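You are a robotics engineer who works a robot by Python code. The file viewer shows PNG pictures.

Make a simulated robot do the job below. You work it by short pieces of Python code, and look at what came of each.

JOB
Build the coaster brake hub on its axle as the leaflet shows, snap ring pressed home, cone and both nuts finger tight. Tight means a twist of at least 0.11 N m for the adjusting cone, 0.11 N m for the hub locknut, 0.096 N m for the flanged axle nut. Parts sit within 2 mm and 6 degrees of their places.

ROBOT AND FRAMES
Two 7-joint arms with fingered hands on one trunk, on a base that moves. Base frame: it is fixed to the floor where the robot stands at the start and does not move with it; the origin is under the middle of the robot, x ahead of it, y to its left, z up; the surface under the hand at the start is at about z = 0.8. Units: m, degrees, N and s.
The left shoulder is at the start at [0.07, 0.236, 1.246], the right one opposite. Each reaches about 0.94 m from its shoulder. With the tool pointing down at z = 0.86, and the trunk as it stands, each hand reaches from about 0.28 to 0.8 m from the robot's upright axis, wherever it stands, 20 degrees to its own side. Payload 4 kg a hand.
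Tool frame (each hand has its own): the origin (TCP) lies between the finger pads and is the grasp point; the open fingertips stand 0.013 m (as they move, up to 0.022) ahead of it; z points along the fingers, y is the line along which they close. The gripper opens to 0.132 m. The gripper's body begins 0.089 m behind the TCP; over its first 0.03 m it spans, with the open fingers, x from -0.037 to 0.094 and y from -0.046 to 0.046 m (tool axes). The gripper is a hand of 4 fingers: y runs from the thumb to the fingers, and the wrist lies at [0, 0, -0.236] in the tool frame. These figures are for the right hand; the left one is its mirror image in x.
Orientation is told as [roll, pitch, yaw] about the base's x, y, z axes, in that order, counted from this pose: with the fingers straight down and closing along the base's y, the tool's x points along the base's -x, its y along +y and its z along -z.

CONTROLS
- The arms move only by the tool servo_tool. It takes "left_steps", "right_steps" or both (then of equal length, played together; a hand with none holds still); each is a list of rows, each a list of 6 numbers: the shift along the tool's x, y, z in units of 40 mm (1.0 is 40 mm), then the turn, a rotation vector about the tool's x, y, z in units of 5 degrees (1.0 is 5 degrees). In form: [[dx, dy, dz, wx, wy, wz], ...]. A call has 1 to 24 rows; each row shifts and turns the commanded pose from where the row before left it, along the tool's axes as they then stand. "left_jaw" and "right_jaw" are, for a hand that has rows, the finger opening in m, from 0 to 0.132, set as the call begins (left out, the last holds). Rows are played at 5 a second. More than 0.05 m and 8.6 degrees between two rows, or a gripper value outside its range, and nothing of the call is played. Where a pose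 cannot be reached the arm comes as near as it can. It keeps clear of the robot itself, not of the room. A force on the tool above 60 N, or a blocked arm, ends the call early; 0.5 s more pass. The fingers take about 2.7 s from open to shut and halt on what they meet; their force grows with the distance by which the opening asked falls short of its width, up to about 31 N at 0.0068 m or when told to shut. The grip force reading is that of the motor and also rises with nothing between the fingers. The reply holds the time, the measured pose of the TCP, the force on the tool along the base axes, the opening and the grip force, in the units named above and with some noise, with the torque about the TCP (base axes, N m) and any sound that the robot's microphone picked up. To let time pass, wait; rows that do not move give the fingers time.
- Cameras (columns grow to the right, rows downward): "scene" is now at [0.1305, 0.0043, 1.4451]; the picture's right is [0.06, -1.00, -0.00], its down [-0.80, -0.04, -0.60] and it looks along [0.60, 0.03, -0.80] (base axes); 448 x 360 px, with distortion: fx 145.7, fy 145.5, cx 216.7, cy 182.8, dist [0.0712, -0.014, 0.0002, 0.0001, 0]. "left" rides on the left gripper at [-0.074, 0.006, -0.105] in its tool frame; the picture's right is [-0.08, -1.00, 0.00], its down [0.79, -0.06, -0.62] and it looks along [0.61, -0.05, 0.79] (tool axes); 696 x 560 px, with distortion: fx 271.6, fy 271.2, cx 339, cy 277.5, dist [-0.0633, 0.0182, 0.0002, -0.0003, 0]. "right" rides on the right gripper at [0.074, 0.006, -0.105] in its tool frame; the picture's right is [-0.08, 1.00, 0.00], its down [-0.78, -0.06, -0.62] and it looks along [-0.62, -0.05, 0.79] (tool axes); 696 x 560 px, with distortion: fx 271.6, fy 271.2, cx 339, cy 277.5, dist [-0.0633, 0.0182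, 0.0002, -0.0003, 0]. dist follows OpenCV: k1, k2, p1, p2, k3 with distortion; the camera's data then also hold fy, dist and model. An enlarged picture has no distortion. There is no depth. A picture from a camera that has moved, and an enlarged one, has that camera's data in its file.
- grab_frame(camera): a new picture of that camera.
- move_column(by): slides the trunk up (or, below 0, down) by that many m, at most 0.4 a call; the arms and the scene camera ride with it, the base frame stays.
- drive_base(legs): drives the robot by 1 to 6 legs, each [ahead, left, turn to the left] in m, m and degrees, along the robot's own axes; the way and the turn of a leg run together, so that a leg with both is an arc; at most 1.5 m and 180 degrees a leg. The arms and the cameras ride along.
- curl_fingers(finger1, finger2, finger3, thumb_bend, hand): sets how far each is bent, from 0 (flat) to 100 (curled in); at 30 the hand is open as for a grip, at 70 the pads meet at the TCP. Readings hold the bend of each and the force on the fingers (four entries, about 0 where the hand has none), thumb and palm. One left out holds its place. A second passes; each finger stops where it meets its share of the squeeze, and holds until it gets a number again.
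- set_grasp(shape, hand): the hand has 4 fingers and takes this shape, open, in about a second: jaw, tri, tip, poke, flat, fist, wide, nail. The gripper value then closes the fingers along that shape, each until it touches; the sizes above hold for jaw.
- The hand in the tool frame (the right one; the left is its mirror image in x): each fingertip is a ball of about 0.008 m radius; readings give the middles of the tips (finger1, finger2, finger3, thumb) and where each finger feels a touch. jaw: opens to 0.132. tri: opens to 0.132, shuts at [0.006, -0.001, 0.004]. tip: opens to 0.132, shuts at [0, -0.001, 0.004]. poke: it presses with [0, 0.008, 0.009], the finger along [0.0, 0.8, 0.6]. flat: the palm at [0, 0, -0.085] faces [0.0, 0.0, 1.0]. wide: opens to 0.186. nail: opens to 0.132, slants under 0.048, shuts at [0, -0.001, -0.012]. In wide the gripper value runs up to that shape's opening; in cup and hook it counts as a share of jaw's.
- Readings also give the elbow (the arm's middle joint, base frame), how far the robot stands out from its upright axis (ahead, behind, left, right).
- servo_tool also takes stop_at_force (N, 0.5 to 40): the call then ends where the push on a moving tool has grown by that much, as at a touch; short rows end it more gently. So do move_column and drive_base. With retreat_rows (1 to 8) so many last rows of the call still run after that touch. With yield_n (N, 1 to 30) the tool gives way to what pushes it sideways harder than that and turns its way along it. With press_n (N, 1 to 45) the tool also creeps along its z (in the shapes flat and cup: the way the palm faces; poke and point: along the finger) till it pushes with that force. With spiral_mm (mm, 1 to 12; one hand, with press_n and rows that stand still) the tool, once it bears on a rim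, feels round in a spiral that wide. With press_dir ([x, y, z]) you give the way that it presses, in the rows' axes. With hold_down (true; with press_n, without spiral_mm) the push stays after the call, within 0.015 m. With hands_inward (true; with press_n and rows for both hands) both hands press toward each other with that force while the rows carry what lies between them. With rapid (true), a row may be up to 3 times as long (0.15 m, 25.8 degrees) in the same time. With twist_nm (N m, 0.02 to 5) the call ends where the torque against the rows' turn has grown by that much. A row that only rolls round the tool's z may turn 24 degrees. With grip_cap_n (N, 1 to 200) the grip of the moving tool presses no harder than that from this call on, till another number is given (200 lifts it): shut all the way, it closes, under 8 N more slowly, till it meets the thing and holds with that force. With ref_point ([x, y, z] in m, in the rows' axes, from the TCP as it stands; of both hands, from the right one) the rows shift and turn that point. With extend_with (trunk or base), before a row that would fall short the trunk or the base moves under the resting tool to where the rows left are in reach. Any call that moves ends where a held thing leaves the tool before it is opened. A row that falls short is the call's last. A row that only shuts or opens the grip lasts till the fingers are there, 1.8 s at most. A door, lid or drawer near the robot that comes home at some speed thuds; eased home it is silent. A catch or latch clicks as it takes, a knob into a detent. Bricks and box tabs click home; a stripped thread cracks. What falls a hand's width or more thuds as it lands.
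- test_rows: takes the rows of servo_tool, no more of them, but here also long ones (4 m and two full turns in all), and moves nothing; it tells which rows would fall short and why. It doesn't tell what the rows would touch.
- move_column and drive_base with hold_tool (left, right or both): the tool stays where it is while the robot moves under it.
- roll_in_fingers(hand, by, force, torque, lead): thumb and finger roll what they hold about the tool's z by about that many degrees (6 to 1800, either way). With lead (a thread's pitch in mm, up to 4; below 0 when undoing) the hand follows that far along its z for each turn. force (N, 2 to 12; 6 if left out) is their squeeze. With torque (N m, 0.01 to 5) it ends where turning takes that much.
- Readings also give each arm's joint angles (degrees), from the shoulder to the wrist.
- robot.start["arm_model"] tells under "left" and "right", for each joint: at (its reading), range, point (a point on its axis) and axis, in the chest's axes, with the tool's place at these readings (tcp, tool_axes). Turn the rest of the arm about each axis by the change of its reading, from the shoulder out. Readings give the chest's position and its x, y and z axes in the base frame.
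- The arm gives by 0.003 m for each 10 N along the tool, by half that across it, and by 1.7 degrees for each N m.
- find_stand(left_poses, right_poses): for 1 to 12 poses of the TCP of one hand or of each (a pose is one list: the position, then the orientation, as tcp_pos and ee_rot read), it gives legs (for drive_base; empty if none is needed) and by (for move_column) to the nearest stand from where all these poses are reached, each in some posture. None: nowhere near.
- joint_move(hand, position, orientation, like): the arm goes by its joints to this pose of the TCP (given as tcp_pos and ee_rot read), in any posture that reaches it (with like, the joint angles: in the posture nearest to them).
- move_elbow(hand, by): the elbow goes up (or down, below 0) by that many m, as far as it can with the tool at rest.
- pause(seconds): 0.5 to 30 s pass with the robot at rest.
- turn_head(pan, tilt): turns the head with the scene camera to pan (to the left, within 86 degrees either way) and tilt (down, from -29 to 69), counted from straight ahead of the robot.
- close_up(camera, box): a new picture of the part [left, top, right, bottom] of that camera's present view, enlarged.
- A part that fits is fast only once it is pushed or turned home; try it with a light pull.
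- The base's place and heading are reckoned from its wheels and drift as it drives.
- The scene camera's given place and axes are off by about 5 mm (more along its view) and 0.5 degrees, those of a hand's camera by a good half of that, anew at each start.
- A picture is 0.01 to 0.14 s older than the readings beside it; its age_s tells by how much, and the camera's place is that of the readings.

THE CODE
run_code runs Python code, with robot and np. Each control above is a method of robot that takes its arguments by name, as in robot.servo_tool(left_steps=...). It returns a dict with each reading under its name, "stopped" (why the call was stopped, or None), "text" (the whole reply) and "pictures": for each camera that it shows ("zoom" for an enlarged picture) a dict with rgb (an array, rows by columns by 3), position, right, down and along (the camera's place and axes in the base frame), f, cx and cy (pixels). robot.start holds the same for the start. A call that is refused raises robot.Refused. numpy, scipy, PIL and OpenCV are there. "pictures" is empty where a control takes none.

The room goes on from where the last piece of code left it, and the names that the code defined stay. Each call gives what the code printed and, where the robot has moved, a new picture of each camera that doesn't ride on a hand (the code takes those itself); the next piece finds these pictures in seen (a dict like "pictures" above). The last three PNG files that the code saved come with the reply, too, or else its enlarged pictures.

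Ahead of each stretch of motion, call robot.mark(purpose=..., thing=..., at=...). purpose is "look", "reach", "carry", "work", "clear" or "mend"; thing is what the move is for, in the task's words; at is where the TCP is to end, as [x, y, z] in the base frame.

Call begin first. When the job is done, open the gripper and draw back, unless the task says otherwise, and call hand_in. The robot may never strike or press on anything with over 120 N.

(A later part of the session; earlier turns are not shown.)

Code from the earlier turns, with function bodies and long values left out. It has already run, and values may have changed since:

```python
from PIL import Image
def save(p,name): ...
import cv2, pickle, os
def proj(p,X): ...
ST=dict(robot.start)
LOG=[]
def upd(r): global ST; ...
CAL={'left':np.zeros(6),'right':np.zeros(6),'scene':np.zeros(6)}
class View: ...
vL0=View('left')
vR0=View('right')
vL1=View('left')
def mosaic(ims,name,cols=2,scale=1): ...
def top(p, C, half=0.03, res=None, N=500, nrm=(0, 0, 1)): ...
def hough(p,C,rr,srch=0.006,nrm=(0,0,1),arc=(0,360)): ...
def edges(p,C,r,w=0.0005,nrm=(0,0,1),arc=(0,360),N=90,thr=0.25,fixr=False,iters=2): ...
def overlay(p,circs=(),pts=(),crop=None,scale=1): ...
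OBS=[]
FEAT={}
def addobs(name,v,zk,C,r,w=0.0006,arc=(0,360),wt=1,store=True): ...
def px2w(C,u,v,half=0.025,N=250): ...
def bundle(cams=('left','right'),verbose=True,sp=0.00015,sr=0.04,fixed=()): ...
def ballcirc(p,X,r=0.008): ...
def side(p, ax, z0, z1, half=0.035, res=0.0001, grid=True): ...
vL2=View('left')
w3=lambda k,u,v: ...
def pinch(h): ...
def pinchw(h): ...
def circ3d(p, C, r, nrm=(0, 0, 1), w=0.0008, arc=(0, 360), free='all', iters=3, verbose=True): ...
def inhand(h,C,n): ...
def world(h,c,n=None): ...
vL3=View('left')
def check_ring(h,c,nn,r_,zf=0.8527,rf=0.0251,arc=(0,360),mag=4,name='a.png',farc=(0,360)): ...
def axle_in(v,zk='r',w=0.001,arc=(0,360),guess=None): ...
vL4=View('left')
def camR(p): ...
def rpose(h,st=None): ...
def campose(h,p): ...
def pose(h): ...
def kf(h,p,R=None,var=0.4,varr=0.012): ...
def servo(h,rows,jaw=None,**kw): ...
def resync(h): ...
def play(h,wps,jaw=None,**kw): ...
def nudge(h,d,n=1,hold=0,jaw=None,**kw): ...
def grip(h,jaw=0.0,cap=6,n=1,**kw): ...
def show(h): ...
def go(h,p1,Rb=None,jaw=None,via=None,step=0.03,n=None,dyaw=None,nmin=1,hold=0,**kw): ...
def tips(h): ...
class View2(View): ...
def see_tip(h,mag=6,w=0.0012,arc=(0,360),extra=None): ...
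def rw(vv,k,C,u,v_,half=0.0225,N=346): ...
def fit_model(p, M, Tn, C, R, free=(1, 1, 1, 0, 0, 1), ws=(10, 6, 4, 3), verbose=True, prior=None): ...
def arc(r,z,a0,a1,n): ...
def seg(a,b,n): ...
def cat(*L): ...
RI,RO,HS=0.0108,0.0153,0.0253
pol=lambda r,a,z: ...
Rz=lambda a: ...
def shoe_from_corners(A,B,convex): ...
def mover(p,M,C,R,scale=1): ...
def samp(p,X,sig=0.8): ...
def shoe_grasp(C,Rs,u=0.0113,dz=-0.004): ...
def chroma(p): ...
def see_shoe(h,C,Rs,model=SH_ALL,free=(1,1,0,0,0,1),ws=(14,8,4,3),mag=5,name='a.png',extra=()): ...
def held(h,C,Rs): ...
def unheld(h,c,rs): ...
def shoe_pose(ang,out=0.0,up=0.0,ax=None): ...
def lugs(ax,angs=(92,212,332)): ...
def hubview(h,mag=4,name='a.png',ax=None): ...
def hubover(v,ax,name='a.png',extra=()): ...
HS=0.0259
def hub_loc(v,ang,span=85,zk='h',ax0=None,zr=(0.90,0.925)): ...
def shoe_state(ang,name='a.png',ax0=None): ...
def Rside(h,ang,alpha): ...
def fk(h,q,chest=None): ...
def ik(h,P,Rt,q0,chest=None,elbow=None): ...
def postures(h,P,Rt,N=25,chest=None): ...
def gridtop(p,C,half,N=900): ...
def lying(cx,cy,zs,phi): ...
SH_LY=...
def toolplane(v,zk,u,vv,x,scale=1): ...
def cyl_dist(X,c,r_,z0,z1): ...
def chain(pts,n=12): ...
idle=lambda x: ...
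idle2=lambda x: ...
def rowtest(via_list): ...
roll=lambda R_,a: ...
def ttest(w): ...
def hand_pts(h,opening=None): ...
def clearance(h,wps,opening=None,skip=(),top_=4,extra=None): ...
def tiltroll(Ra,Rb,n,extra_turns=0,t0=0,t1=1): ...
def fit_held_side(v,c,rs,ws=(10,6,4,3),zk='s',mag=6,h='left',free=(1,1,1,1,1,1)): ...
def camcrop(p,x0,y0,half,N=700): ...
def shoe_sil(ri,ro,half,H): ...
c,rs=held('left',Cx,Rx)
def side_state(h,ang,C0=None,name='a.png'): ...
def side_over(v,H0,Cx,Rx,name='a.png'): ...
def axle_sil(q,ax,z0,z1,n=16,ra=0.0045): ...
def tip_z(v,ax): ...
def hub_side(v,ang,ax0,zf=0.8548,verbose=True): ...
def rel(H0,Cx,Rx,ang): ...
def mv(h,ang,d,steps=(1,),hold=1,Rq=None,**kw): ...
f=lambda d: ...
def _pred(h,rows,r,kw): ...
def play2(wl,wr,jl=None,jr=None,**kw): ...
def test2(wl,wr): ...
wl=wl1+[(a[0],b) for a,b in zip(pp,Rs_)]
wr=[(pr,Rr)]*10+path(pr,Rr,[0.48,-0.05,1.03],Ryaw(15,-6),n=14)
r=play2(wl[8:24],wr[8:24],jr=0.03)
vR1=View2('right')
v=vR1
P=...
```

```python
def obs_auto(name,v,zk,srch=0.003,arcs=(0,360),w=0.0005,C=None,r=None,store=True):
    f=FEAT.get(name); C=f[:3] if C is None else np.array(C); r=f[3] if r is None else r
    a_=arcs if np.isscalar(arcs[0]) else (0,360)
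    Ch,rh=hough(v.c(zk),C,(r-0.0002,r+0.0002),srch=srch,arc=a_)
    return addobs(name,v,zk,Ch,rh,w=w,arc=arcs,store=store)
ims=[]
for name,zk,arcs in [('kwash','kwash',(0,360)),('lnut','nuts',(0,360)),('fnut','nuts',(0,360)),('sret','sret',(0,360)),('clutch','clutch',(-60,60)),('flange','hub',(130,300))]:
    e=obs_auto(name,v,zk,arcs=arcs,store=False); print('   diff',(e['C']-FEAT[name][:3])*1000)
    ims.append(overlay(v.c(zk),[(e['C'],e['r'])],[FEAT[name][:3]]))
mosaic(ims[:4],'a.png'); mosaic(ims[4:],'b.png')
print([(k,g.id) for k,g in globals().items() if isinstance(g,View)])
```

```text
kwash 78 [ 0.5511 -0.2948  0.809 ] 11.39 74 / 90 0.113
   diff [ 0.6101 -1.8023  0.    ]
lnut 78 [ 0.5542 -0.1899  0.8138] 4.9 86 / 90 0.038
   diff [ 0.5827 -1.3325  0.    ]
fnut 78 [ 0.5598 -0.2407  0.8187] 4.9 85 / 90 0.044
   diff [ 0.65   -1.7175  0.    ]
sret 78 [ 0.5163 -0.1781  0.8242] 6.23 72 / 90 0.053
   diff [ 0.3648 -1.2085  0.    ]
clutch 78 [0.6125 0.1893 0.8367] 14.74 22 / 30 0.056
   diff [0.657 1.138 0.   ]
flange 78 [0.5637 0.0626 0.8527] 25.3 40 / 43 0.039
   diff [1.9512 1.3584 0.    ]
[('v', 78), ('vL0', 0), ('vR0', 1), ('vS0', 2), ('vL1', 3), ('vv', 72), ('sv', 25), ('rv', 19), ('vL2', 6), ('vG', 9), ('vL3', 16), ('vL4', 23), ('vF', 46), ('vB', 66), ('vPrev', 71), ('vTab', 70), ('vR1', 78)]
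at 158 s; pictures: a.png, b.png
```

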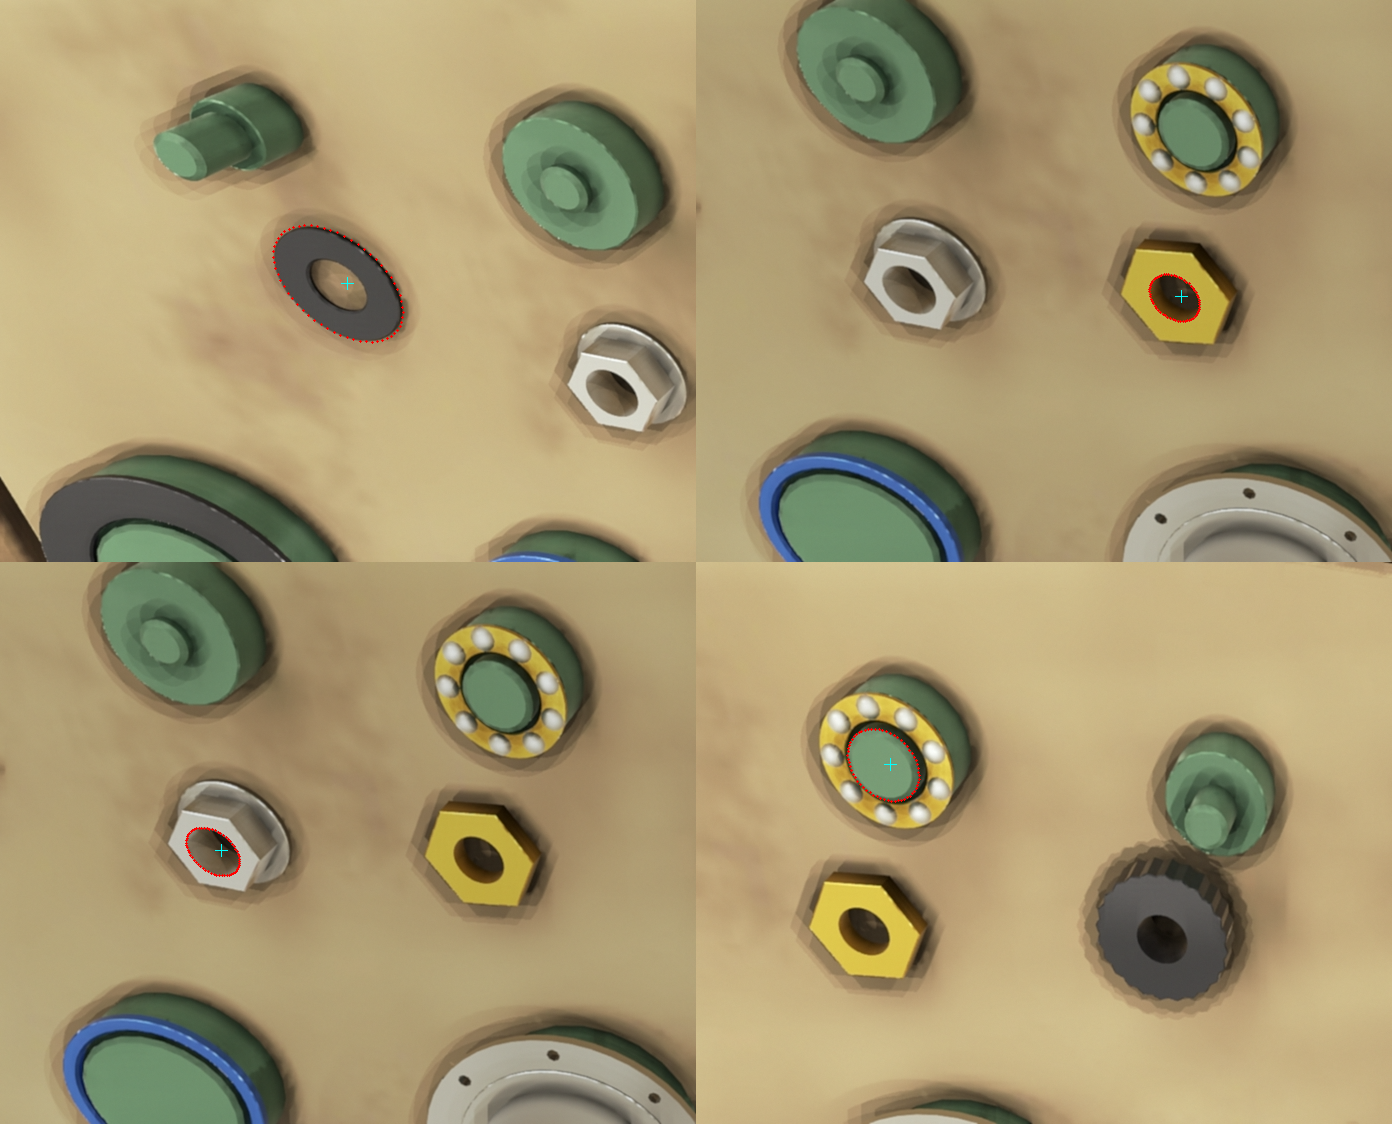

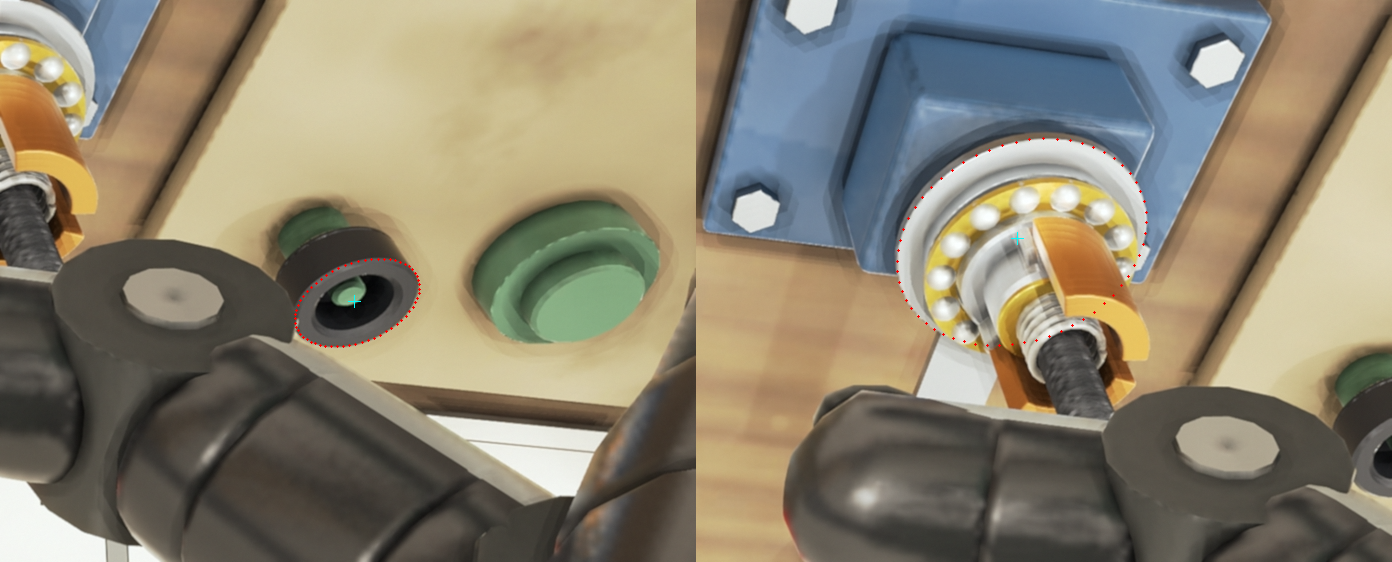

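```python
for name,zk,arcs in [('kwash','kwash',(0,360)),('lnut','nuts',(0,360)),('fnut','nuts',(0,360)),('sret','sret',(0,360)),('clutch','clutch',(-60,60))]:
    e=obs_auto(name,v,zk,arcs=arcs)
print(list(vL3.z),list(vR0.z),list(vL0.z),list(vL4.z),list(vL1.z),list(vL2.z))
for vv_ in (vL3,vR0,vL0,vR1): print(vv_.id,vv_.c()['position'])
def best_zoom(v,X,margin=0.02):
    best=None
    for k in v.z:
        p=v.c(k); uv=proj(p,np.array(X)); H,W=p['rgb'].shape[:2]; d=np.linalg.norm(np.array(X)-p['position']); m=min(uv[0],W-uv[0],uv[1],H-uv[1])/p['f']*d
        if best is None or m>best[0]: best=(m,k)
    return best
PARTS=dict(sprocket=[0.613,-0.069,0.823],shell=[0.62,-0.168,0.875],snap=[0.622,-0.262,0.823],dust=[0.625,-0.342,0.823],cone=[0.54,-0.125,0.82],awash=[0.526,-0.058,0.816])
ims=[]
for k,X in PARTS.items():
    for vv_ in (vL3,vR0,vR1):
        b=best_zoom(vv_,X); print(k,vv_.id,b)
        ims.append(gridtop(vv_.c(b[1]),np.array(X),0.045 if k in('sprocket','shell') else 0.032,N=460))
mosaic(ims[:9],'a.png',cols=3); mosaic(ims[9:],'b.png',cols=3)
```

```text
kwash 78 [ 0.5511 -0.2948  0.809 ] 11.39 74 / 90 0.113
lnut 78 [ 0.5542 -0.1899  0.8138] 4.9 86 / 90 0.038
fnut 78 [ 0.5598 -0.2407  0.8187] 4.9 85 / 90 0.044
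sret 78 [ 0.5163 -0.1781  0.8242] 6.23 72 / 90 0.053
clutch 78 [0.6125 0.1893 0.8367] 14.74 22 / 30 0.056
['r', 'tip', 'bwash', 'clutch', 'sprocket', 'cone', 'lnut', 'fnut', 'kwash', 'sret', 'shell', 'snap', 'dust', 'shoe1', 'retA', 'spacer', 'driver', 'awash', 'foot'] ['bwash', 'spring', 'st2', 'retB', 'sprocket', 'awash', 'cone', 'lnut', 'sret', 'fnut', 'kwash', 'snap', 'dust', 'shell', 'foot'] ['tip', 'foot', 'bwash', 'spring', 'st2', 'st1', 'shoe1', 'shoe2', 'shoe3', 'awash', 'cone', 'lnut', 'sret', 'fnut'] ['bwash', 'spring', 'shoe2', 'shoe3', 'st2', 'clutch'] ['tip', 'foot', 'bwash', 'spring', 'st2', 'shoe2', 'shoe3', 'retB', 'driver', 'clutch', 'sprocket', 'shell', 'kwash', 'lnut', 'fnut', 'f1', 'f3'] ['bwash', 'spring', 'st2', 'st1', 'shoe2', 'retB', 'driver', 'clutch', 'spacer']
16 [0.5584 0.0671 1.1233]
1 [ 0.3777 -0.1796  1.227 ]
0 [0.5156 0.2122 1.2867]
78 [ 0.3994 -0.0689  1.1282]
sprocket 16 (np.float64(0.05900709116999072), 'sprocket')
sprocket 1 (np.float64(0.0839328955612833), 'sprocket')
sprocket 78 (np.float64(0.06450849154075941), 'sprocket')
shell 16 (np.float64(0.05561048930270276), 'shell')
shell 1 (np.float64(0.06603693938242014), 'shell')
shell 78 (np.float64(0.045314227753409014), 'shell')
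snap 16 (np.float64(0.08463737637718252), 'snap')
snap 1 (np.float64(0.0803455523298492), 'snap')
snap 78 (np.float64(0.07750562785104764), 'snap')
dust 16 (np.float64(0.027295055092557564), 'dust')
dust 1 (np.float64(0.08658001350683418), 'dust')
dust 78 (np.float64(0.08814407970208275), 'dust')
cone 16 (np.float64(0.06400765315863033), 'cone')
cone 1 (np.float64(0.0767562515488601), 'cone')
cone 78 (np.float64(0.042631072682074216), 'sret')
awash 16 (np.float64(0.0592177234630374), 'awash')
awash 1 (np.float64(0.08100052722664515), 'awash')
awash 78 (np.float64(0.05461728380412651), 'awash')
at 158 s; pictures: a.png, b.png
```

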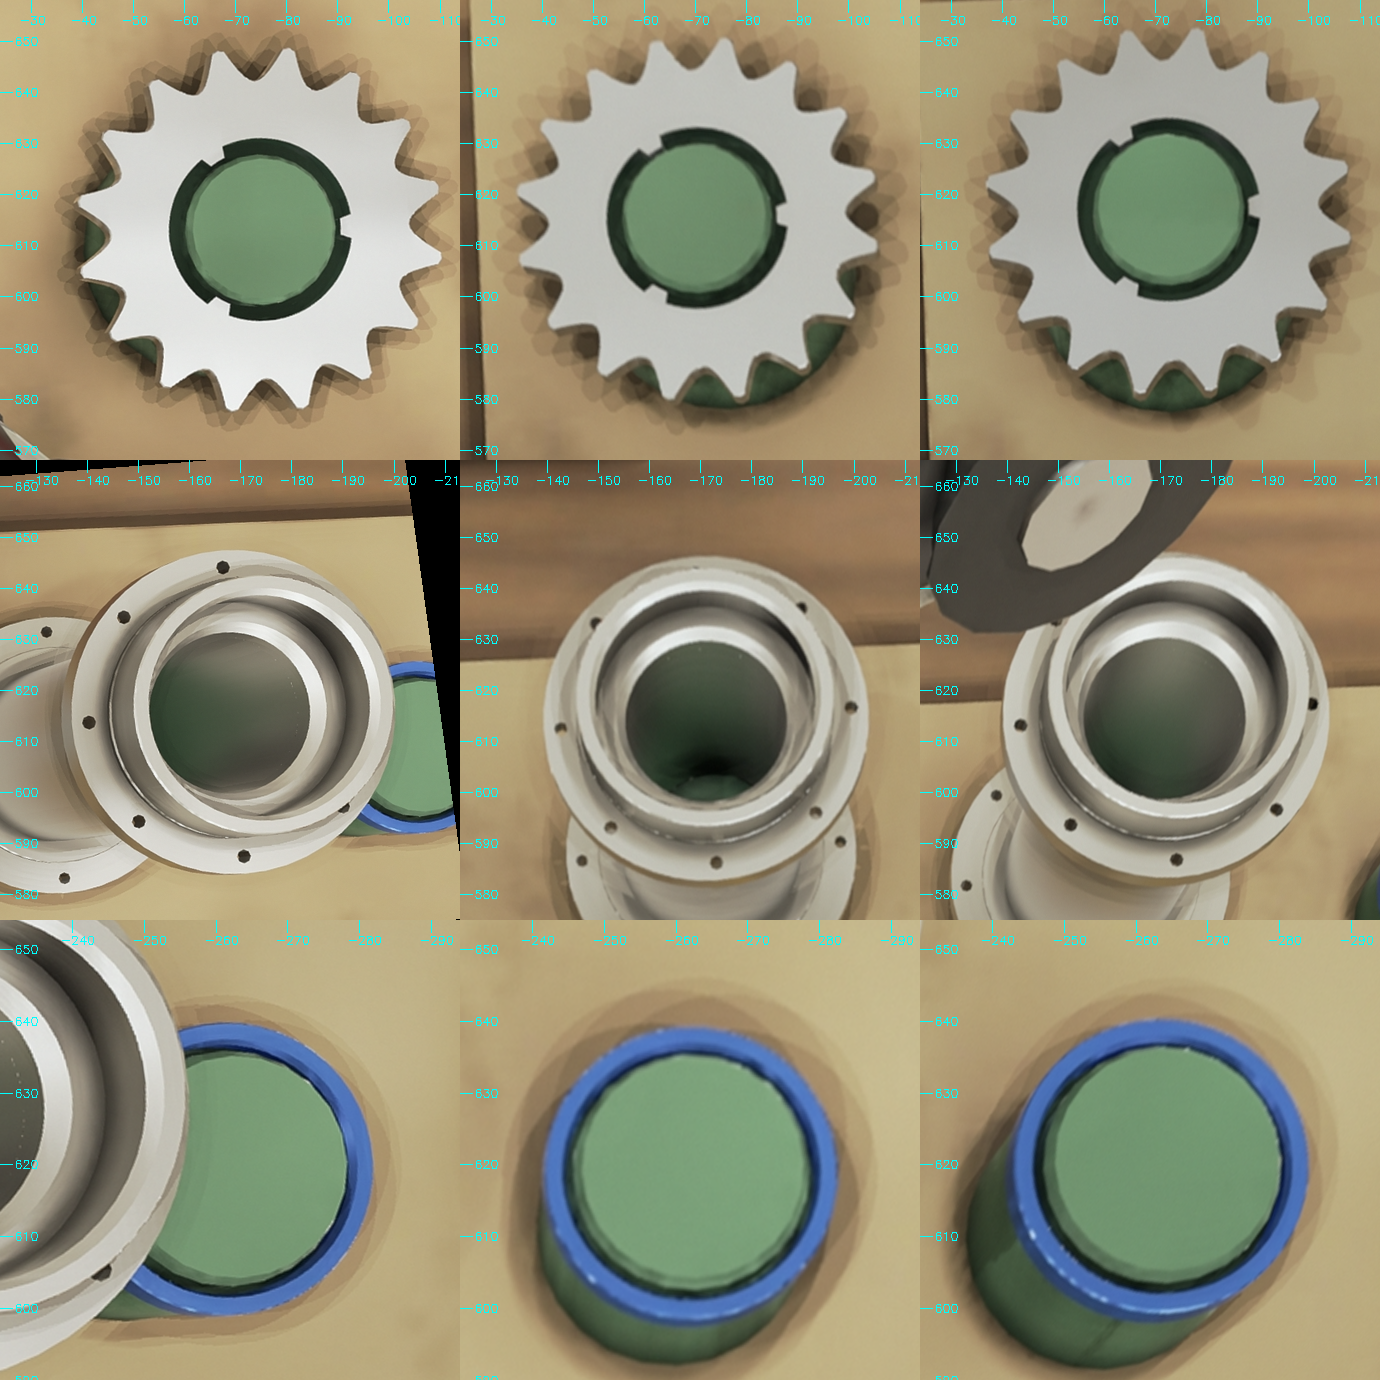

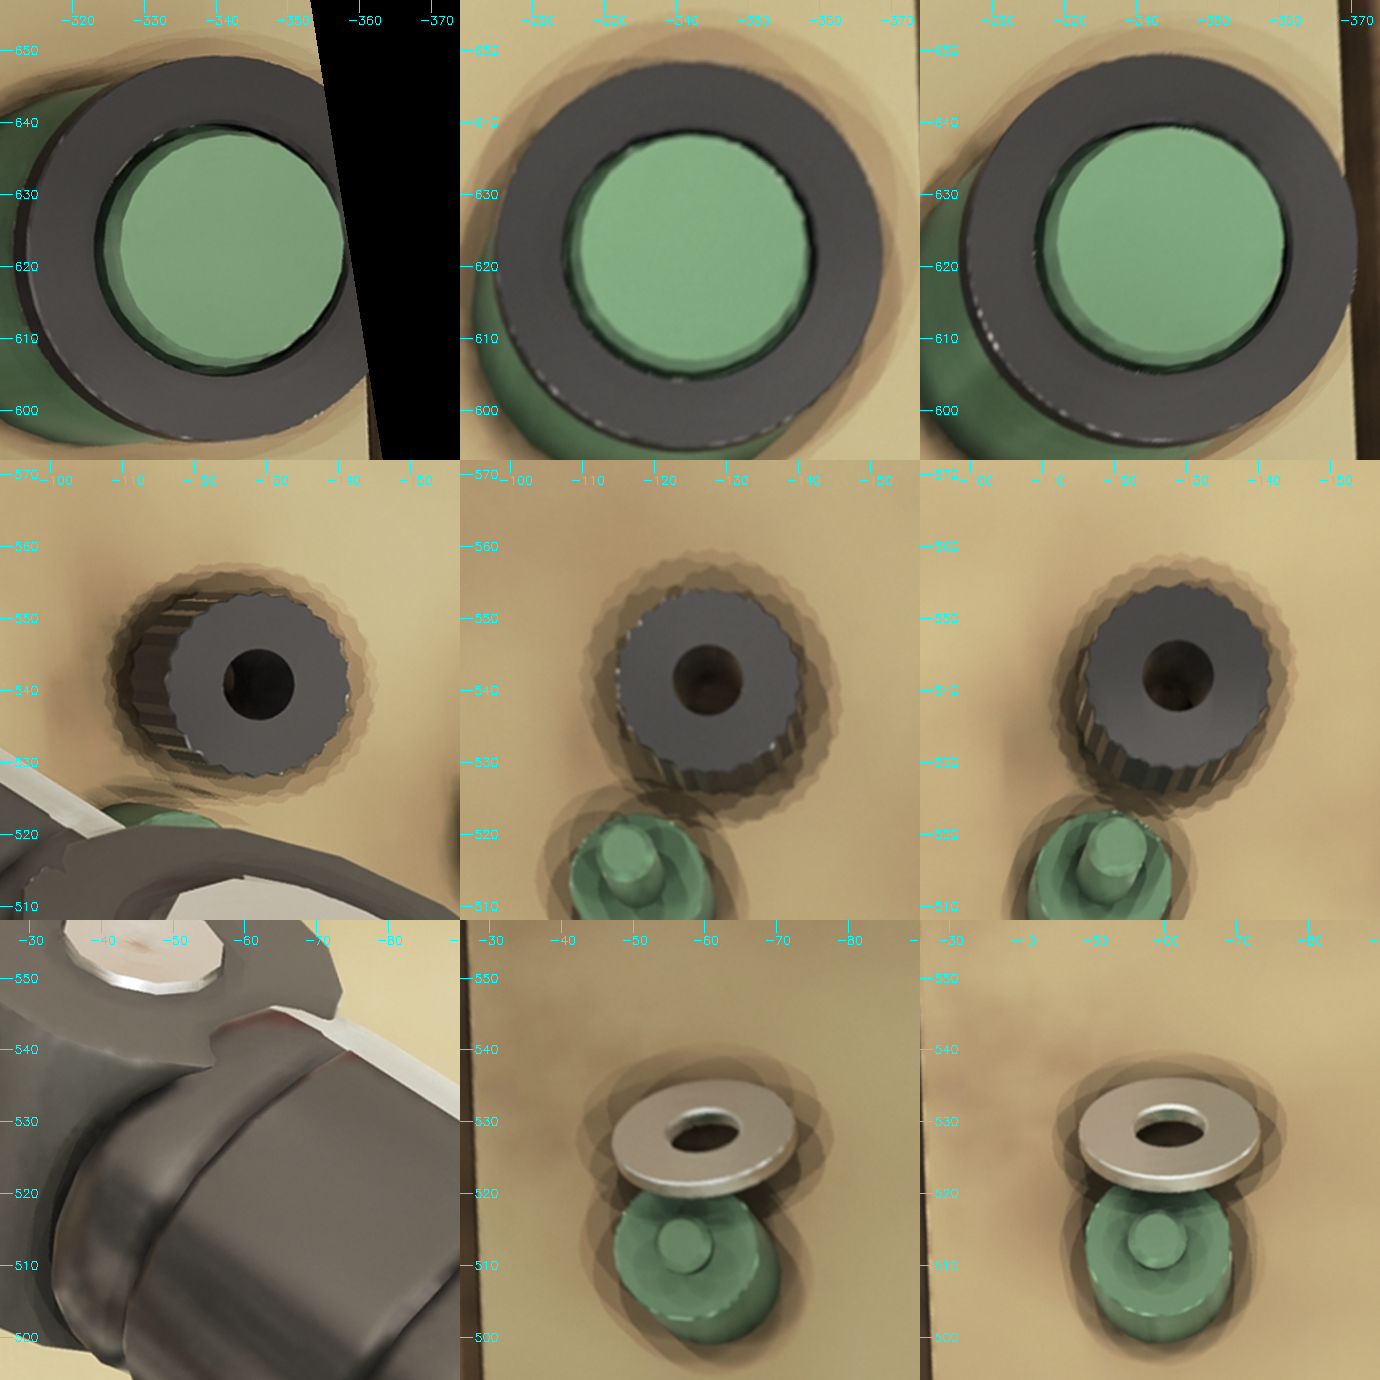

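```python
ims=[]
def ao(name,vv_,C,r,arcs=(0,360),srch=0.003):
    zk=best_zoom(vv_,C)[1]; e=obs_auto(name,vv_,zk,srch=srch,arcs=arcs,C=C,r=r); 
    p=vv_.c(zk); uv=proj(p,e['C']); im=overlay(p,[(e['C'],e['r'])]); h=int(max(60,e['r']*1.5*p['f']/np.linalg.norm(e['C']-p['position'])))
    im=cv2.getRectSubPix(im,(2*h,2*h),(float(uv[0]),float(uv[1]))); ims.append(cv2.resize(im,(340,340)))
for vv_ in (vL3,vR0,vR1):
    ao('spr',vv_,[0.612,-0.0715,0.829],0.0175)
    ao('cone',vv_,[0.540,-0.127,0.822],0.0049)
    ao('shell',vv_,[0.616,-0.172,0.879],0.022)
    ao('snap',vv_,[0.618,-0.262,0.823],0.0202,arcs=(0,360) if vv_ is not vL3 else (170,370))
mosaic(ims,'a.png',cols=4)
CAL0={k:v_.copy() for k,v_ in CAL.items()}; FEAT0={k:v_.copy() for k,v_ in FEAT.items()}
bundle(cams=('right',),sp=0.0004,sr=0.08)
```

```text
spr 16 [ 0.6121 -0.072   0.829 ] 17.52 80 / 90 0.026
cone 16 [ 0.5409 -0.1276  0.822 ] 4.9 90 / 90 0.029
shell 16 [ 0.6163 -0.1708  0.879 ] 22.34 80 / 90 0.038
snap 16 [ 0.6194 -0.2614  0.823 ] 20.35 44 / 50 0.041
spr 1 [ 0.6119 -0.0719  0.829 ] 17.42 65 / 90 0.04
cone 1 [ 0.5406 -0.1277  0.822 ] 4.87 79 / 90 0.052
shell 1 [ 0.6151 -0.171   0.879 ] 21.4 74 / 90 0.103
snap 1 [ 0.6188 -0.2621  0.823 ] 20.4 67 / 90 0.054
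spr 78 [ 0.6128 -0.0725  0.829 ] 17.54 79 / 90 0.039
cone 78 [ 0.5411 -0.1284  0.822 ] 4.92 86 / 90 0.039
shell 78 [ 0.6163 -0.1716  0.879 ] 21.36 68 / 90 0.065
snap 78 [ 0.6198 -0.2635  0.823 ] 20.47 75 / 90 0.065
right [-2.49  1.2  -0.46 -3.74  1.31  4.81] sd [0.68 0.79 0.63 1.95 1.52 1.39]
bwash [559.08 238.23 810.33   9.19] sd [0.22 0.24 0.51 0.03]
clutch [611.67 189.14 839.    14.87] sd [0.22 0.31 0.53 0.08]
cone [ 541.02 -127.81  821.06    4.91] sd [0.32 0.55 0.57 0.03]
drv15 [606.1  328.07 857.8   14.72] sd [0.23 0.3  0.49 0.04]
flange [561.83  61.41 852.96  25.08] sd [0.23 0.3  0.39 0.04]
fnut [ 559.28 -239.8   817.73    4.88] sd [0.38 0.75 0.63 0.03]
kwash [ 550.57 -294.04  807.84   11.28] sd [0.42 0.89 0.69 0.04]
lnut [ 553.8  -189.03  813.08    4.89] sd [0.35 0.65 0.6  0.03]
retB [608.92 258.5  825.58  20.82] sd [0.22 0.25 0.57 0.07]
shell [ 616.45 -171.57  877.71   21.92] sd [0.37 0.62 0.52 0.07]
snap [ 620.17 -263.5   820.77   20.53] sd [0.43 0.82 0.66 0.06]
spr [612.38 -71.85 828.95  17.53] sd [0.32 0.46 0.55 0.05]
sret [ 515.89 -177.25  823.51    6.22] sd [0.36 0.63 0.59 0.03]
st2 [504.12 254.38 821.01   8.22] sd [0.31 0.25 0.58 0.07]
tip [561.54  61.42 969.48   3.52] sd [0.22 0.28 0.29 0.02]
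[('bwash', 0, 0.42), ('bwash', 3, 0.47), ('bwash', 1, 0.71), ('tip', 0, 0.33), ('tip', 3, 0.27), ('kwash', 3, 0.7), ('kwash', 1, 0.54), ('lnut', 0, 0.19), ('lnut', 3, 0.32), ('lnut', 1, 0.19), ('fnut', 0, 0.3), ('fnut', 3, 0.32), ('fnut', 1, 0.4), ('sret', 0, 0.44), ('sret', 1, 0.41), ('retB', 3, 0.4), ('retB', 6, 0.37), ('drv15', 3, 0.84), ('drv15', 6, 1.17), ('clutch', 3, 0.44), ('clutch', 6, 0.27), ('st2', 3, 0.35), ('st2', 6, 0.36), ('bwash', 6, 0.52), ('bwash', 16, 0.58), ('lnut', 16, 0.37), ('fnut', 16, 0.38), ('kwash', 16, 0.58), ('tip', 16, 0.23), ('flange', 16, 0.46), ('flange', 0, 1.26), ('flange', 3, 0.39), ('bwash', 23, 0.31), ('kwash', 78, 0.58), ('lnut', 78, 0.29), ('fnut', 78, 0.49), ('sret', 78, 0.34), ('clutch', 78, 0.25), ('spr', 16, 0.38), ('cone', 16, 0.46), ('shell', 16, 3.7), ('snap', 16, 0.28), ('spr', 1, 0.39), ('cone', 1, 0.35), ('shell', 1, 1.33), ('snap', 1, 0.41), ('spr', 78, 0.45), ('cone', 78, 0.31), ('shell', 78, 2.24), ('snap', 78, 0.46)]
{0: array([ 0.6, -0.2,  0.1,  0.1, -0.4, -0.4]), 1: array([-0.6, -0.2,  1.9, -1.1,  0.5, -0.1]), 3: array([ 0.1, -2.3, -0.6,  0.1, -0.6, -0.4]), 6: array([-0.7,  0.3, -0.1,  0.1,  0.7,  1.2]), 16: array([-0.4,  0.3,  0.1,  0.6, -1.4,  0.1]), 23: array([ 0.2,  1.1,  0.2,  0.1,  0. , -0. ]), 78: array([ 0.7,  0.3, -1.6,  1.9, -0.4,  0.1])}
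cost 217.3953801224891
at 158 s; pictures: a.png
```

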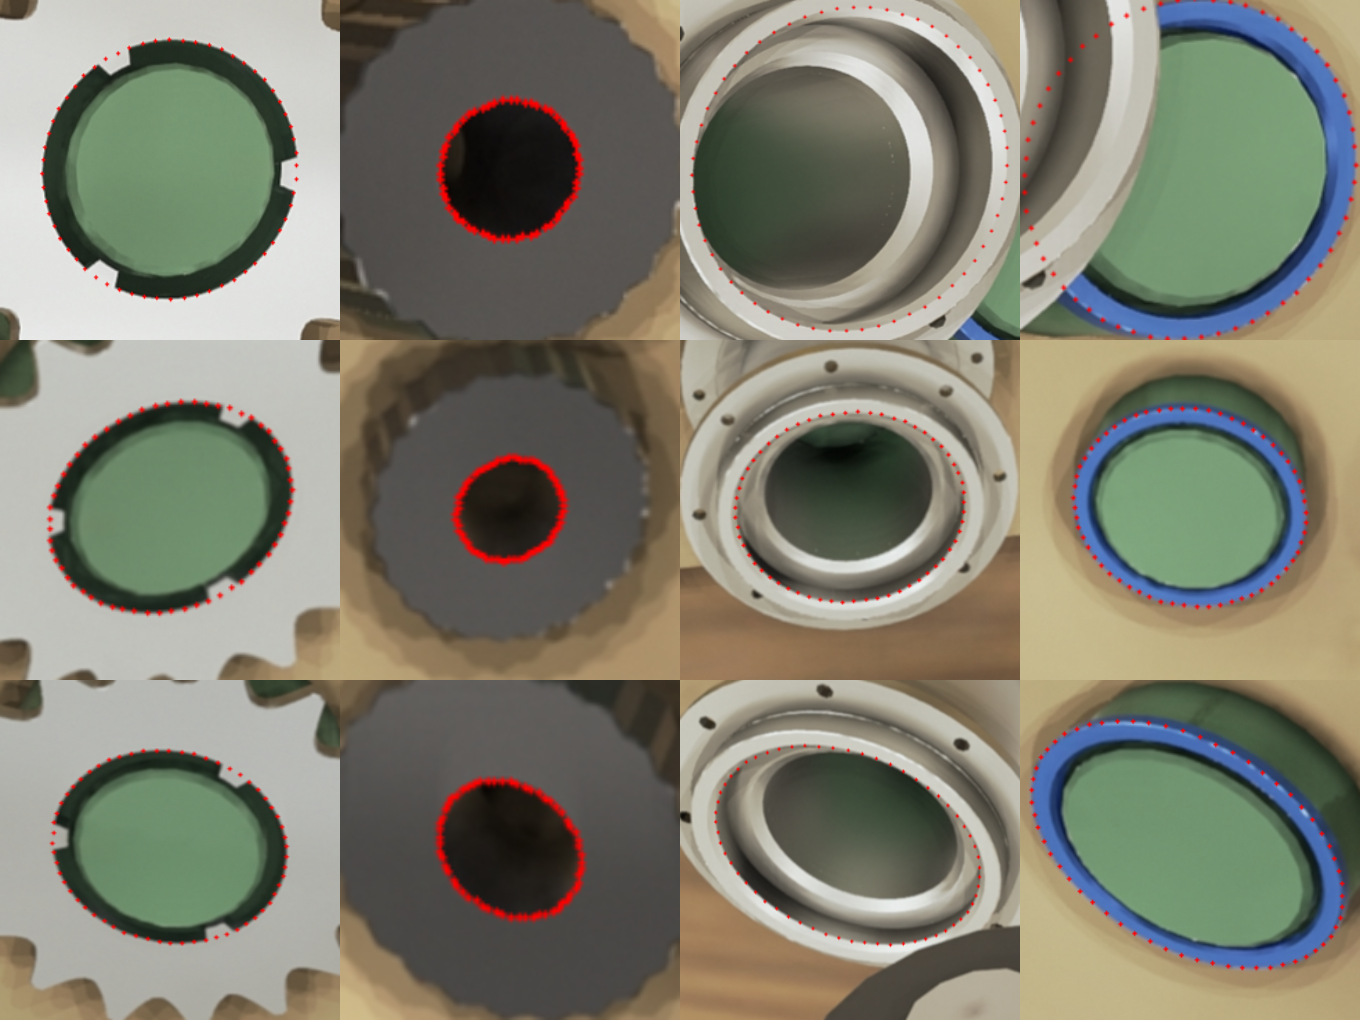

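```python
OBS[:]=[o for o in OBS if o[0]!='shell']
bundle(cams=('right',),sp=0.0004,sr=0.08,verbose=False)
vl=View2('left')
def toolcam(v,key=None):
    q=dict(v.c(key)); R=v.R; q['position']=R.T@(q['position']-v.P)
    for k in ('right','down','along'): q[k]=R.T@q[k]
    return q
def mirror(q):
    q=dict(q); S=np.array([-1,1,1.])
    for k in ('position','right','down','along'): q[k]=q[k]*S
    return q
ql=mirror(toolcam(vl)); qr=toolcam(vR1)
print(ql['position'],qr['position'])
def planeview(q,x0,res=0.00018,y0=-0.09,y1=0.12,z0=-0.11,z1=0.03):
    ys=np.arange(y0,y1,res); zs=np.arange(z1,z0,-res); X=np.zeros((len(zs),len(ys),3)); X[...,0]=x0; X[...,1]=ys[None]; X[...,2]=zs[:,None]
    uv=proj(q,X.reshape(-1,3)).reshape(len(zs),len(ys),2).astype(np.float32)
    return cv2.remap(np.ascontiguousarray(q['rgb']),uv[...,0],uv[...,1],cv2.INTER_CUBIC)
A=planeview(ql,0.009); B=planeview(qr,0.009)
mosaic([A,B],'a.png',cols=1,scale=0.85)
M=np.stack([A.mean(-1),B.mean(-1),B.mean(-1)],-1).astype(np.uint8); Image.fromarray(M).save('b.png')
print(ST['left_bend'],ST['right_bend'],ST['left_fingertips'],ST['right_fingertips'])
```

```text
right [-2.29  1.03  1.37 -3.52  2.26  3.68] sd [0.68 0.83 0.63 2.07 1.4  1.29]
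cost 82.7698870481278
[ 0.0747  0.0065 -0.1051] [ 0.0729  0.0032 -0.1045]
[1.0, 67.0, 0.0, 50.0] [3.0, 66.0, 3.0, 50.0] [[-0.0228, 0.1023, -0.0119], [-0.0009, 0.0225, -0.0109], [0.0231, 0.1034, -0.0119], [0.0003, -0.0242, -0.0114]] [[0.0227, 0.1, -0.0098], [-0.0004, 0.0225, -0.0106], [-0.0226, 0.1005, -0.0098], [0.0002, -0.0252, -0.0116]]
at 158 s; pictures: a.png, b.png
```

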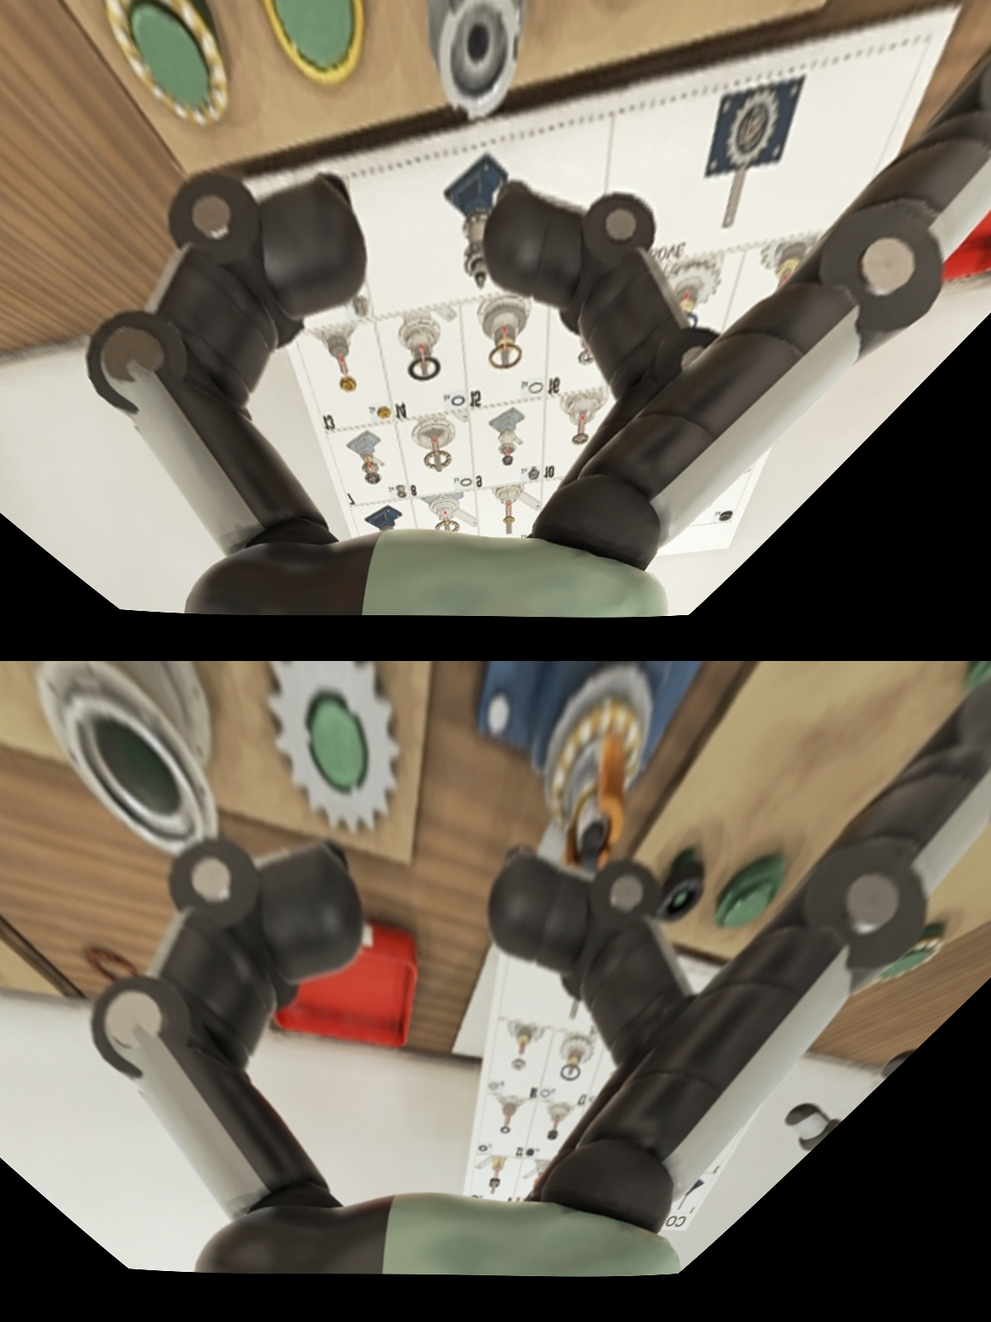

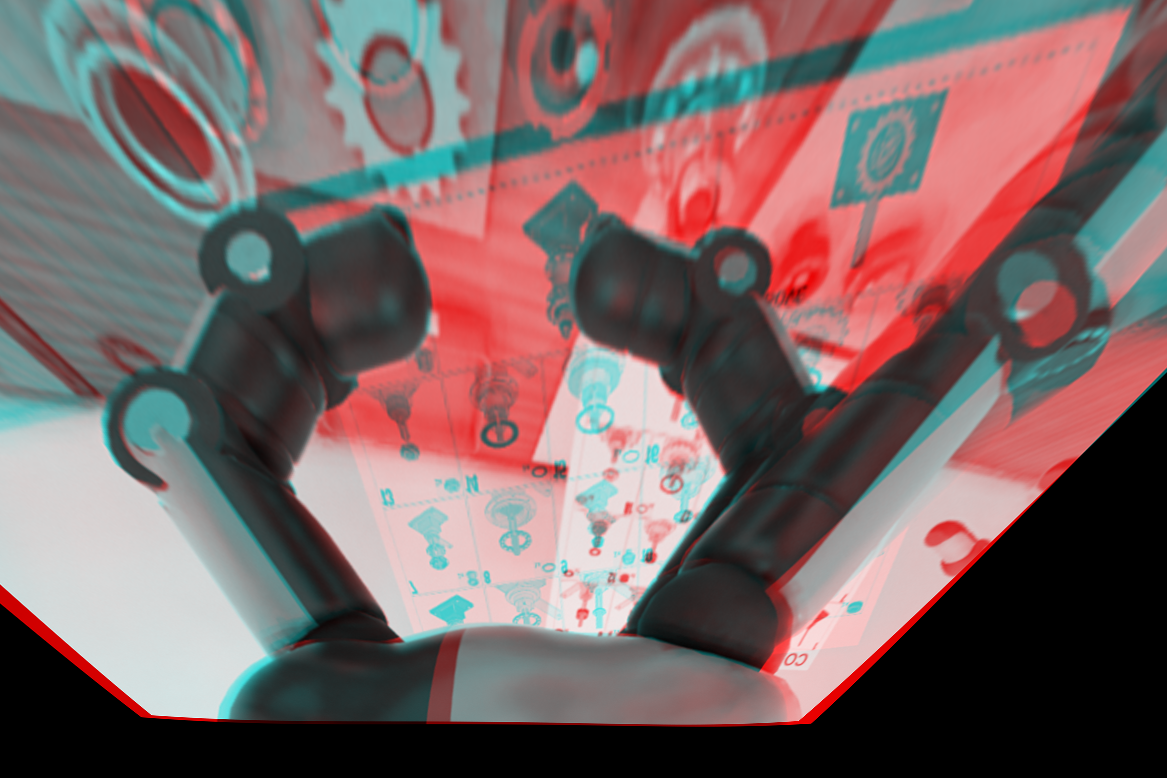

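```python
q=vR1.c('shoe')
print(len(SH_LY[0]),SH_LY[0].min(0),SH_LY[0].max(0),RI if 'RI' in globals() else None)
C0,R0=lying(0.5137,0.159,0.808,219)
print(C0,R0)
Cs,Rs_=fit_model(chroma(q),*SH_LY,C0,R0,free=(1,1,0,0,0,1),ws=(14,8,5,3))
mosaic([mover(q,SH_LY[0],Cs,Rs_),gridtop(q,np.array([0.5137,0.159,0.81]),0.03,N=560)],'a.png')
print('axis',np.degrees(np.arctan2(Rs_[1,2],Rs_[0,2])), 'centre',Cs-Rs_[:,2]*HS/2)
print('last in-hand',c*1000,rs)
for L in LOG[-60:]:
    if L.get('left_grasp_force',0)>1: print(L['t'],L['left_tcp_pos'],L['left_ee_rot'],L['left_force'],L['left_opening'],L['left_grasp_force'],L['left_fingertips'][1],L['left_fingertips'][3])
```

```text
80 [ 0.0098 -0.0117 -0.0259] [0.0153 0.0117 0.    ] 0.0108
[0.5036 0.1509 0.8011] [[ 0.     -0.6293 -0.7771]
 [ 0.      0.7771 -0.6293]
 [ 1.      0.      0.    ]]
C [0.5029 0.1524 0.8011] rpy [ 37. -90.   0.] med px 1.2 79 / 80
axis -143.02830536390084 centre [0.5132 0.1602 0.8011]
last in-hand [-9.0968 -2.7434  4.8905] [[ 0.061   0.0957 -0.9935]
 [ 0.0321 -0.9951 -0.0939]
 [-0.9976 -0.0262 -0.0638]]
39.2 [0.5592, 0.2375, 0.8451] [0.2, 0.2, 70.0] [0.4, 0.1, -0.4] 0.0121 5.6 [-0.0006, 0.0134, -0.0111] [0.0, -0.0158, -0.0138]
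42.5 [0.5571, 0.0626, 0.9889] [-0.5, 0.4, 70.1] [0.2, -0.7, 0.7] 0.012 5.2 [-0.0006, 0.0134, -0.0111] [0.0, -0.0158, -0.0138]
43.4 [0.5598, 0.0622, 0.9701] [0.0, -0.2, 69.7] [-0.7, -0.3, 0.4] 0.012 4.8 [-0.0006, 0.0134, -0.0111] [0.0, -0.0158, -0.0138]
44.5 [0.5591, 0.0619, 0.9579] [0.0, -0.2, 69.7] [-1.0, -0.5, -0.1] 0.012 4.7 [0.0001, 0.0132, -0.0106] [0.0, -0.0171, -0.0121]
47.6 [0.5588, 0.0637, 0.8897] [-0.1, -0.1, 70.0] [0.3, -1.4, -0.7] 0.0119 5.1 [0.0001, 0.0132, -0.0106] [0.0, -0.0171, -0.0121]
54.5 [0.5531, 0.1929, 0.8222] [0.0, 0.1, 0.0] [0.3, 0.0, 1.1] 0.014 3.0 [0.0008, 0.013, 0.0041] [0.0006, -0.0161, 0.0028]
56.4 [0.5526, 0.1913, 0.8676] [0.1, 0.1, 0.0] [0.3, 0.5, -0.3] 0.0147 2.6 [-0.0001, 0.013, 0.0039] [0.0006, -0.0161, 0.0028]
58.8 [0.5607, 0.0629, 1.0023] [-0.3, 0.2, 0.0] [0.3, -0.4, -0.1] 0.0147 2.8 [-0.0001, 0.013, 0.0039] [0.0006, -0.0161, 0.0028]
64.0 [0.5621, 0.0641, 0.8959] [-0.3, -0.3, 0.0] [-0.3, -1.0, 0.0] 0.0147 2.8 [-0.0001, 0.013, 0.0039] [0.0006, -0.0161, 0.0028]
70.7 [0.4904, 0.1763, 0.8349] [0.0, 0.0, -14.4] [0.1, 0.6, 0.1] 0.0216 3.2 [0.0004, 0.0179, 0.0048] [0.0006, -0.0199, 0.0032]
72.1 [0.489, 0.1762, 0.8835] [0.0, 0.0, -14.4] [0.5, -0.1, 0.1] 0.0216 3.1 [0.0004, 0.0179, 0.0048] [0.0006, -0.0199, 0.0032]
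79.4 [0.5362, 0.4434, 0.8336] [0.1, 0.3, 82.8] [-0.9, -0.2, -0.2] 0.0221 3.7 [-0.0006, 0.0177, 0.0054] [0.0001, -0.0201, 0.0038]
80.7 [0.5368, 0.4438, 0.8667] [-0.1, 0.2, 82.9] [0.2, 0.6, -0.6] 0.0221 4.1 [-0.0006, 0.0177, 0.0054] [0.0001, -0.0201, 0.0038]
85.1 [0.5722, 0.0677, 0.9017] [1.1, -1.2, 34.5] [0.1, 0.3, 0.0] 0.0221 3.9 [-0.0006, 0.0177, 0.0054] [0.0001, -0.0201, 0.0038]
86.2 [0.5678, 0.0681, 0.8952] [0.8, -2.0, 35.5] [-0.3, 0.0, -0.4] 0.0221 3.9 [-0.0006, 0.0177, 0.0054] [0.0001, -0.0201, 0.0038]
87.6 [0.5689, 0.0676, 0.8931] [0.8, -1.9, 35.5] [-0.2, 0.4, 0.2] 0.0221 4.4 [-0.0006, 0.0177, 0.0054] [0.0001, -0.0201, 0.0038]
88.8 [0.569, 0.0678, 0.8927] [0.7, -1.9, 35.5] [-0.5, -0.4, 1.4] 0.0222 3.8 [0.0001, 0.0166, 0.005] [0.0001, -0.0201, 0.0038]
98.6 [0.5405, 0.3272, 0.835] [-0.1, 0.3, -157.6] [0.6, -0.3, 0.1] 0.0225 3.7 [-0.0007, 0.0192, 0.0046] [0.0006, -0.0206, 0.0026]
104.5 [0.5611, 0.0436, 0.9067] [0.1, -0.4, -87.6] [-0.2, 0.6, 0.2] 0.0225 4.2 [0.0, 0.0181, 0.0041] [0.0006, -0.0206, 0.0026]
105.7 [0.5597, 0.0502, 0.8957] [0.1, -0.4, -87.9] [0.3, 0.4, -0.7] 0.0225 3.9 [0.0, 0.0181, 0.0041] [0.0006, -0.0206, 0.0026]
107.4 [0.5599, 0.0523, 0.8922] [0.1, -0.4, -87.9] [0.2, -0.4, 0.3] 0.0225 4.2 [0.0, 0.0181, 0.0041] [0.0006, -0.0206, 0.0026]
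112.7 [0.5577, 0.0782, 0.9061] [0.0, 1.2, 98.4] [0.5, -0.1, 0.3] 0.0217 4.0 [0.0, 0.0181, 0.0041] [0.0006, -0.0206, 0.0026]
114.8 [0.5748, 0.0715, 0.9064] [0.2, 1.4, 32.7] [1.2, -0.7, -0.9] 0.0217 4.2 [0.0, 0.0181, 0.0041] [0.0006, -0.0206, 0.0026]
116.0 [0.5682, 0.0673, 0.8959] [1.0, -1.1, 32.7] [0.2, 0.1, -0.3] 0.0217 4.2 [0.0, 0.0181, 0.0041] [0.0006, -0.0206, 0.0026]
117.4 [0.5685, 0.0679, 0.8941] [1.0, -1.1, 32.7] [0.4, 0.2, -0.1] 0.0217 4.1 [0.0, 0.0181, 0.0041] [0.0006, -0.0206, 0.0026]
118.6 [0.5698, 0.0672, 0.8931] [1.0, -1.1, 32.7] [0.3, -0.4, 0.4] 0.0217 4.3 [0.0, 0.0181, 0.0041] [0.0006, -0.0206, 0.0026]
133.1 [0.6311, 0.126, 0.7985] [4.0, -0.3, 59.9] [-2.1, 1.5, 7.4] 0.0179 4.9 [0.0003, 0.0157, -0.0101] [-0.0005, -0.0191, -0.0129]
134.8 [0.6336, 0.1246, 0.8133] [2.5, 0.1, 59.8] [-0.5, 0.4, -0.7] 0.017 5.1 [0.0003, 0.0157, -0.0101] [-0.0007, -0.0175, -0.0131]
140.7 [0.5286, 0.2205, 0.9639] [47.6, 10.0, -128.2] [-0.1, 0.4, 0.0] 0.0168 5.5 [0.0003, 0.0157, -0.0101] [-0.0007, -0.0175, -0.0131]
144.2 [0.4955, 0.098, 0.9136] [-82.5, -82.0, 54.0] [-0.2, 0.5, 0.0] 0.0169 4.9 [0.0003, 0.0157, -0.0101] [-0.0007, -0.0175, -0.0131]
145.6 [0.5471, 0.0687, 0.8881] [-55.9, -83.5, 29.7] [1.4, -0.2, -1.0] 0.0169 5.1 [0.0003, 0.0157, -0.0101] [-0.0007, -0.0175, -0.0131]
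146.8 [0.5557, 0.0656, 0.8863] [-55.9, -83.5, 29.7] [-0.3, 0.5, -0.1] 0.0169 5.4 [0.0003, 0.0157, -0.0101] [-0.0007, -0.0175, -0.0131]
148.2 [0.5572, 0.065, 0.8851] [-55.8, -83.6, 29.6] [0.6, 0.3, -0.1] 0.0169 5.2 [0.0003, 0.0157, -0.0101] [-0.0007, -0.0175, -0.0131]
149.5 [0.5573, 0.065, 0.885] [-55.7, -83.6, 29.2] [-0.6, 0.6, 0.4] 0.0169 4.9 [0.0003, 0.0157, -0.0101] [-0.0007, -0.0175, -0.0131]
at 158 s; pictures: a.png
```

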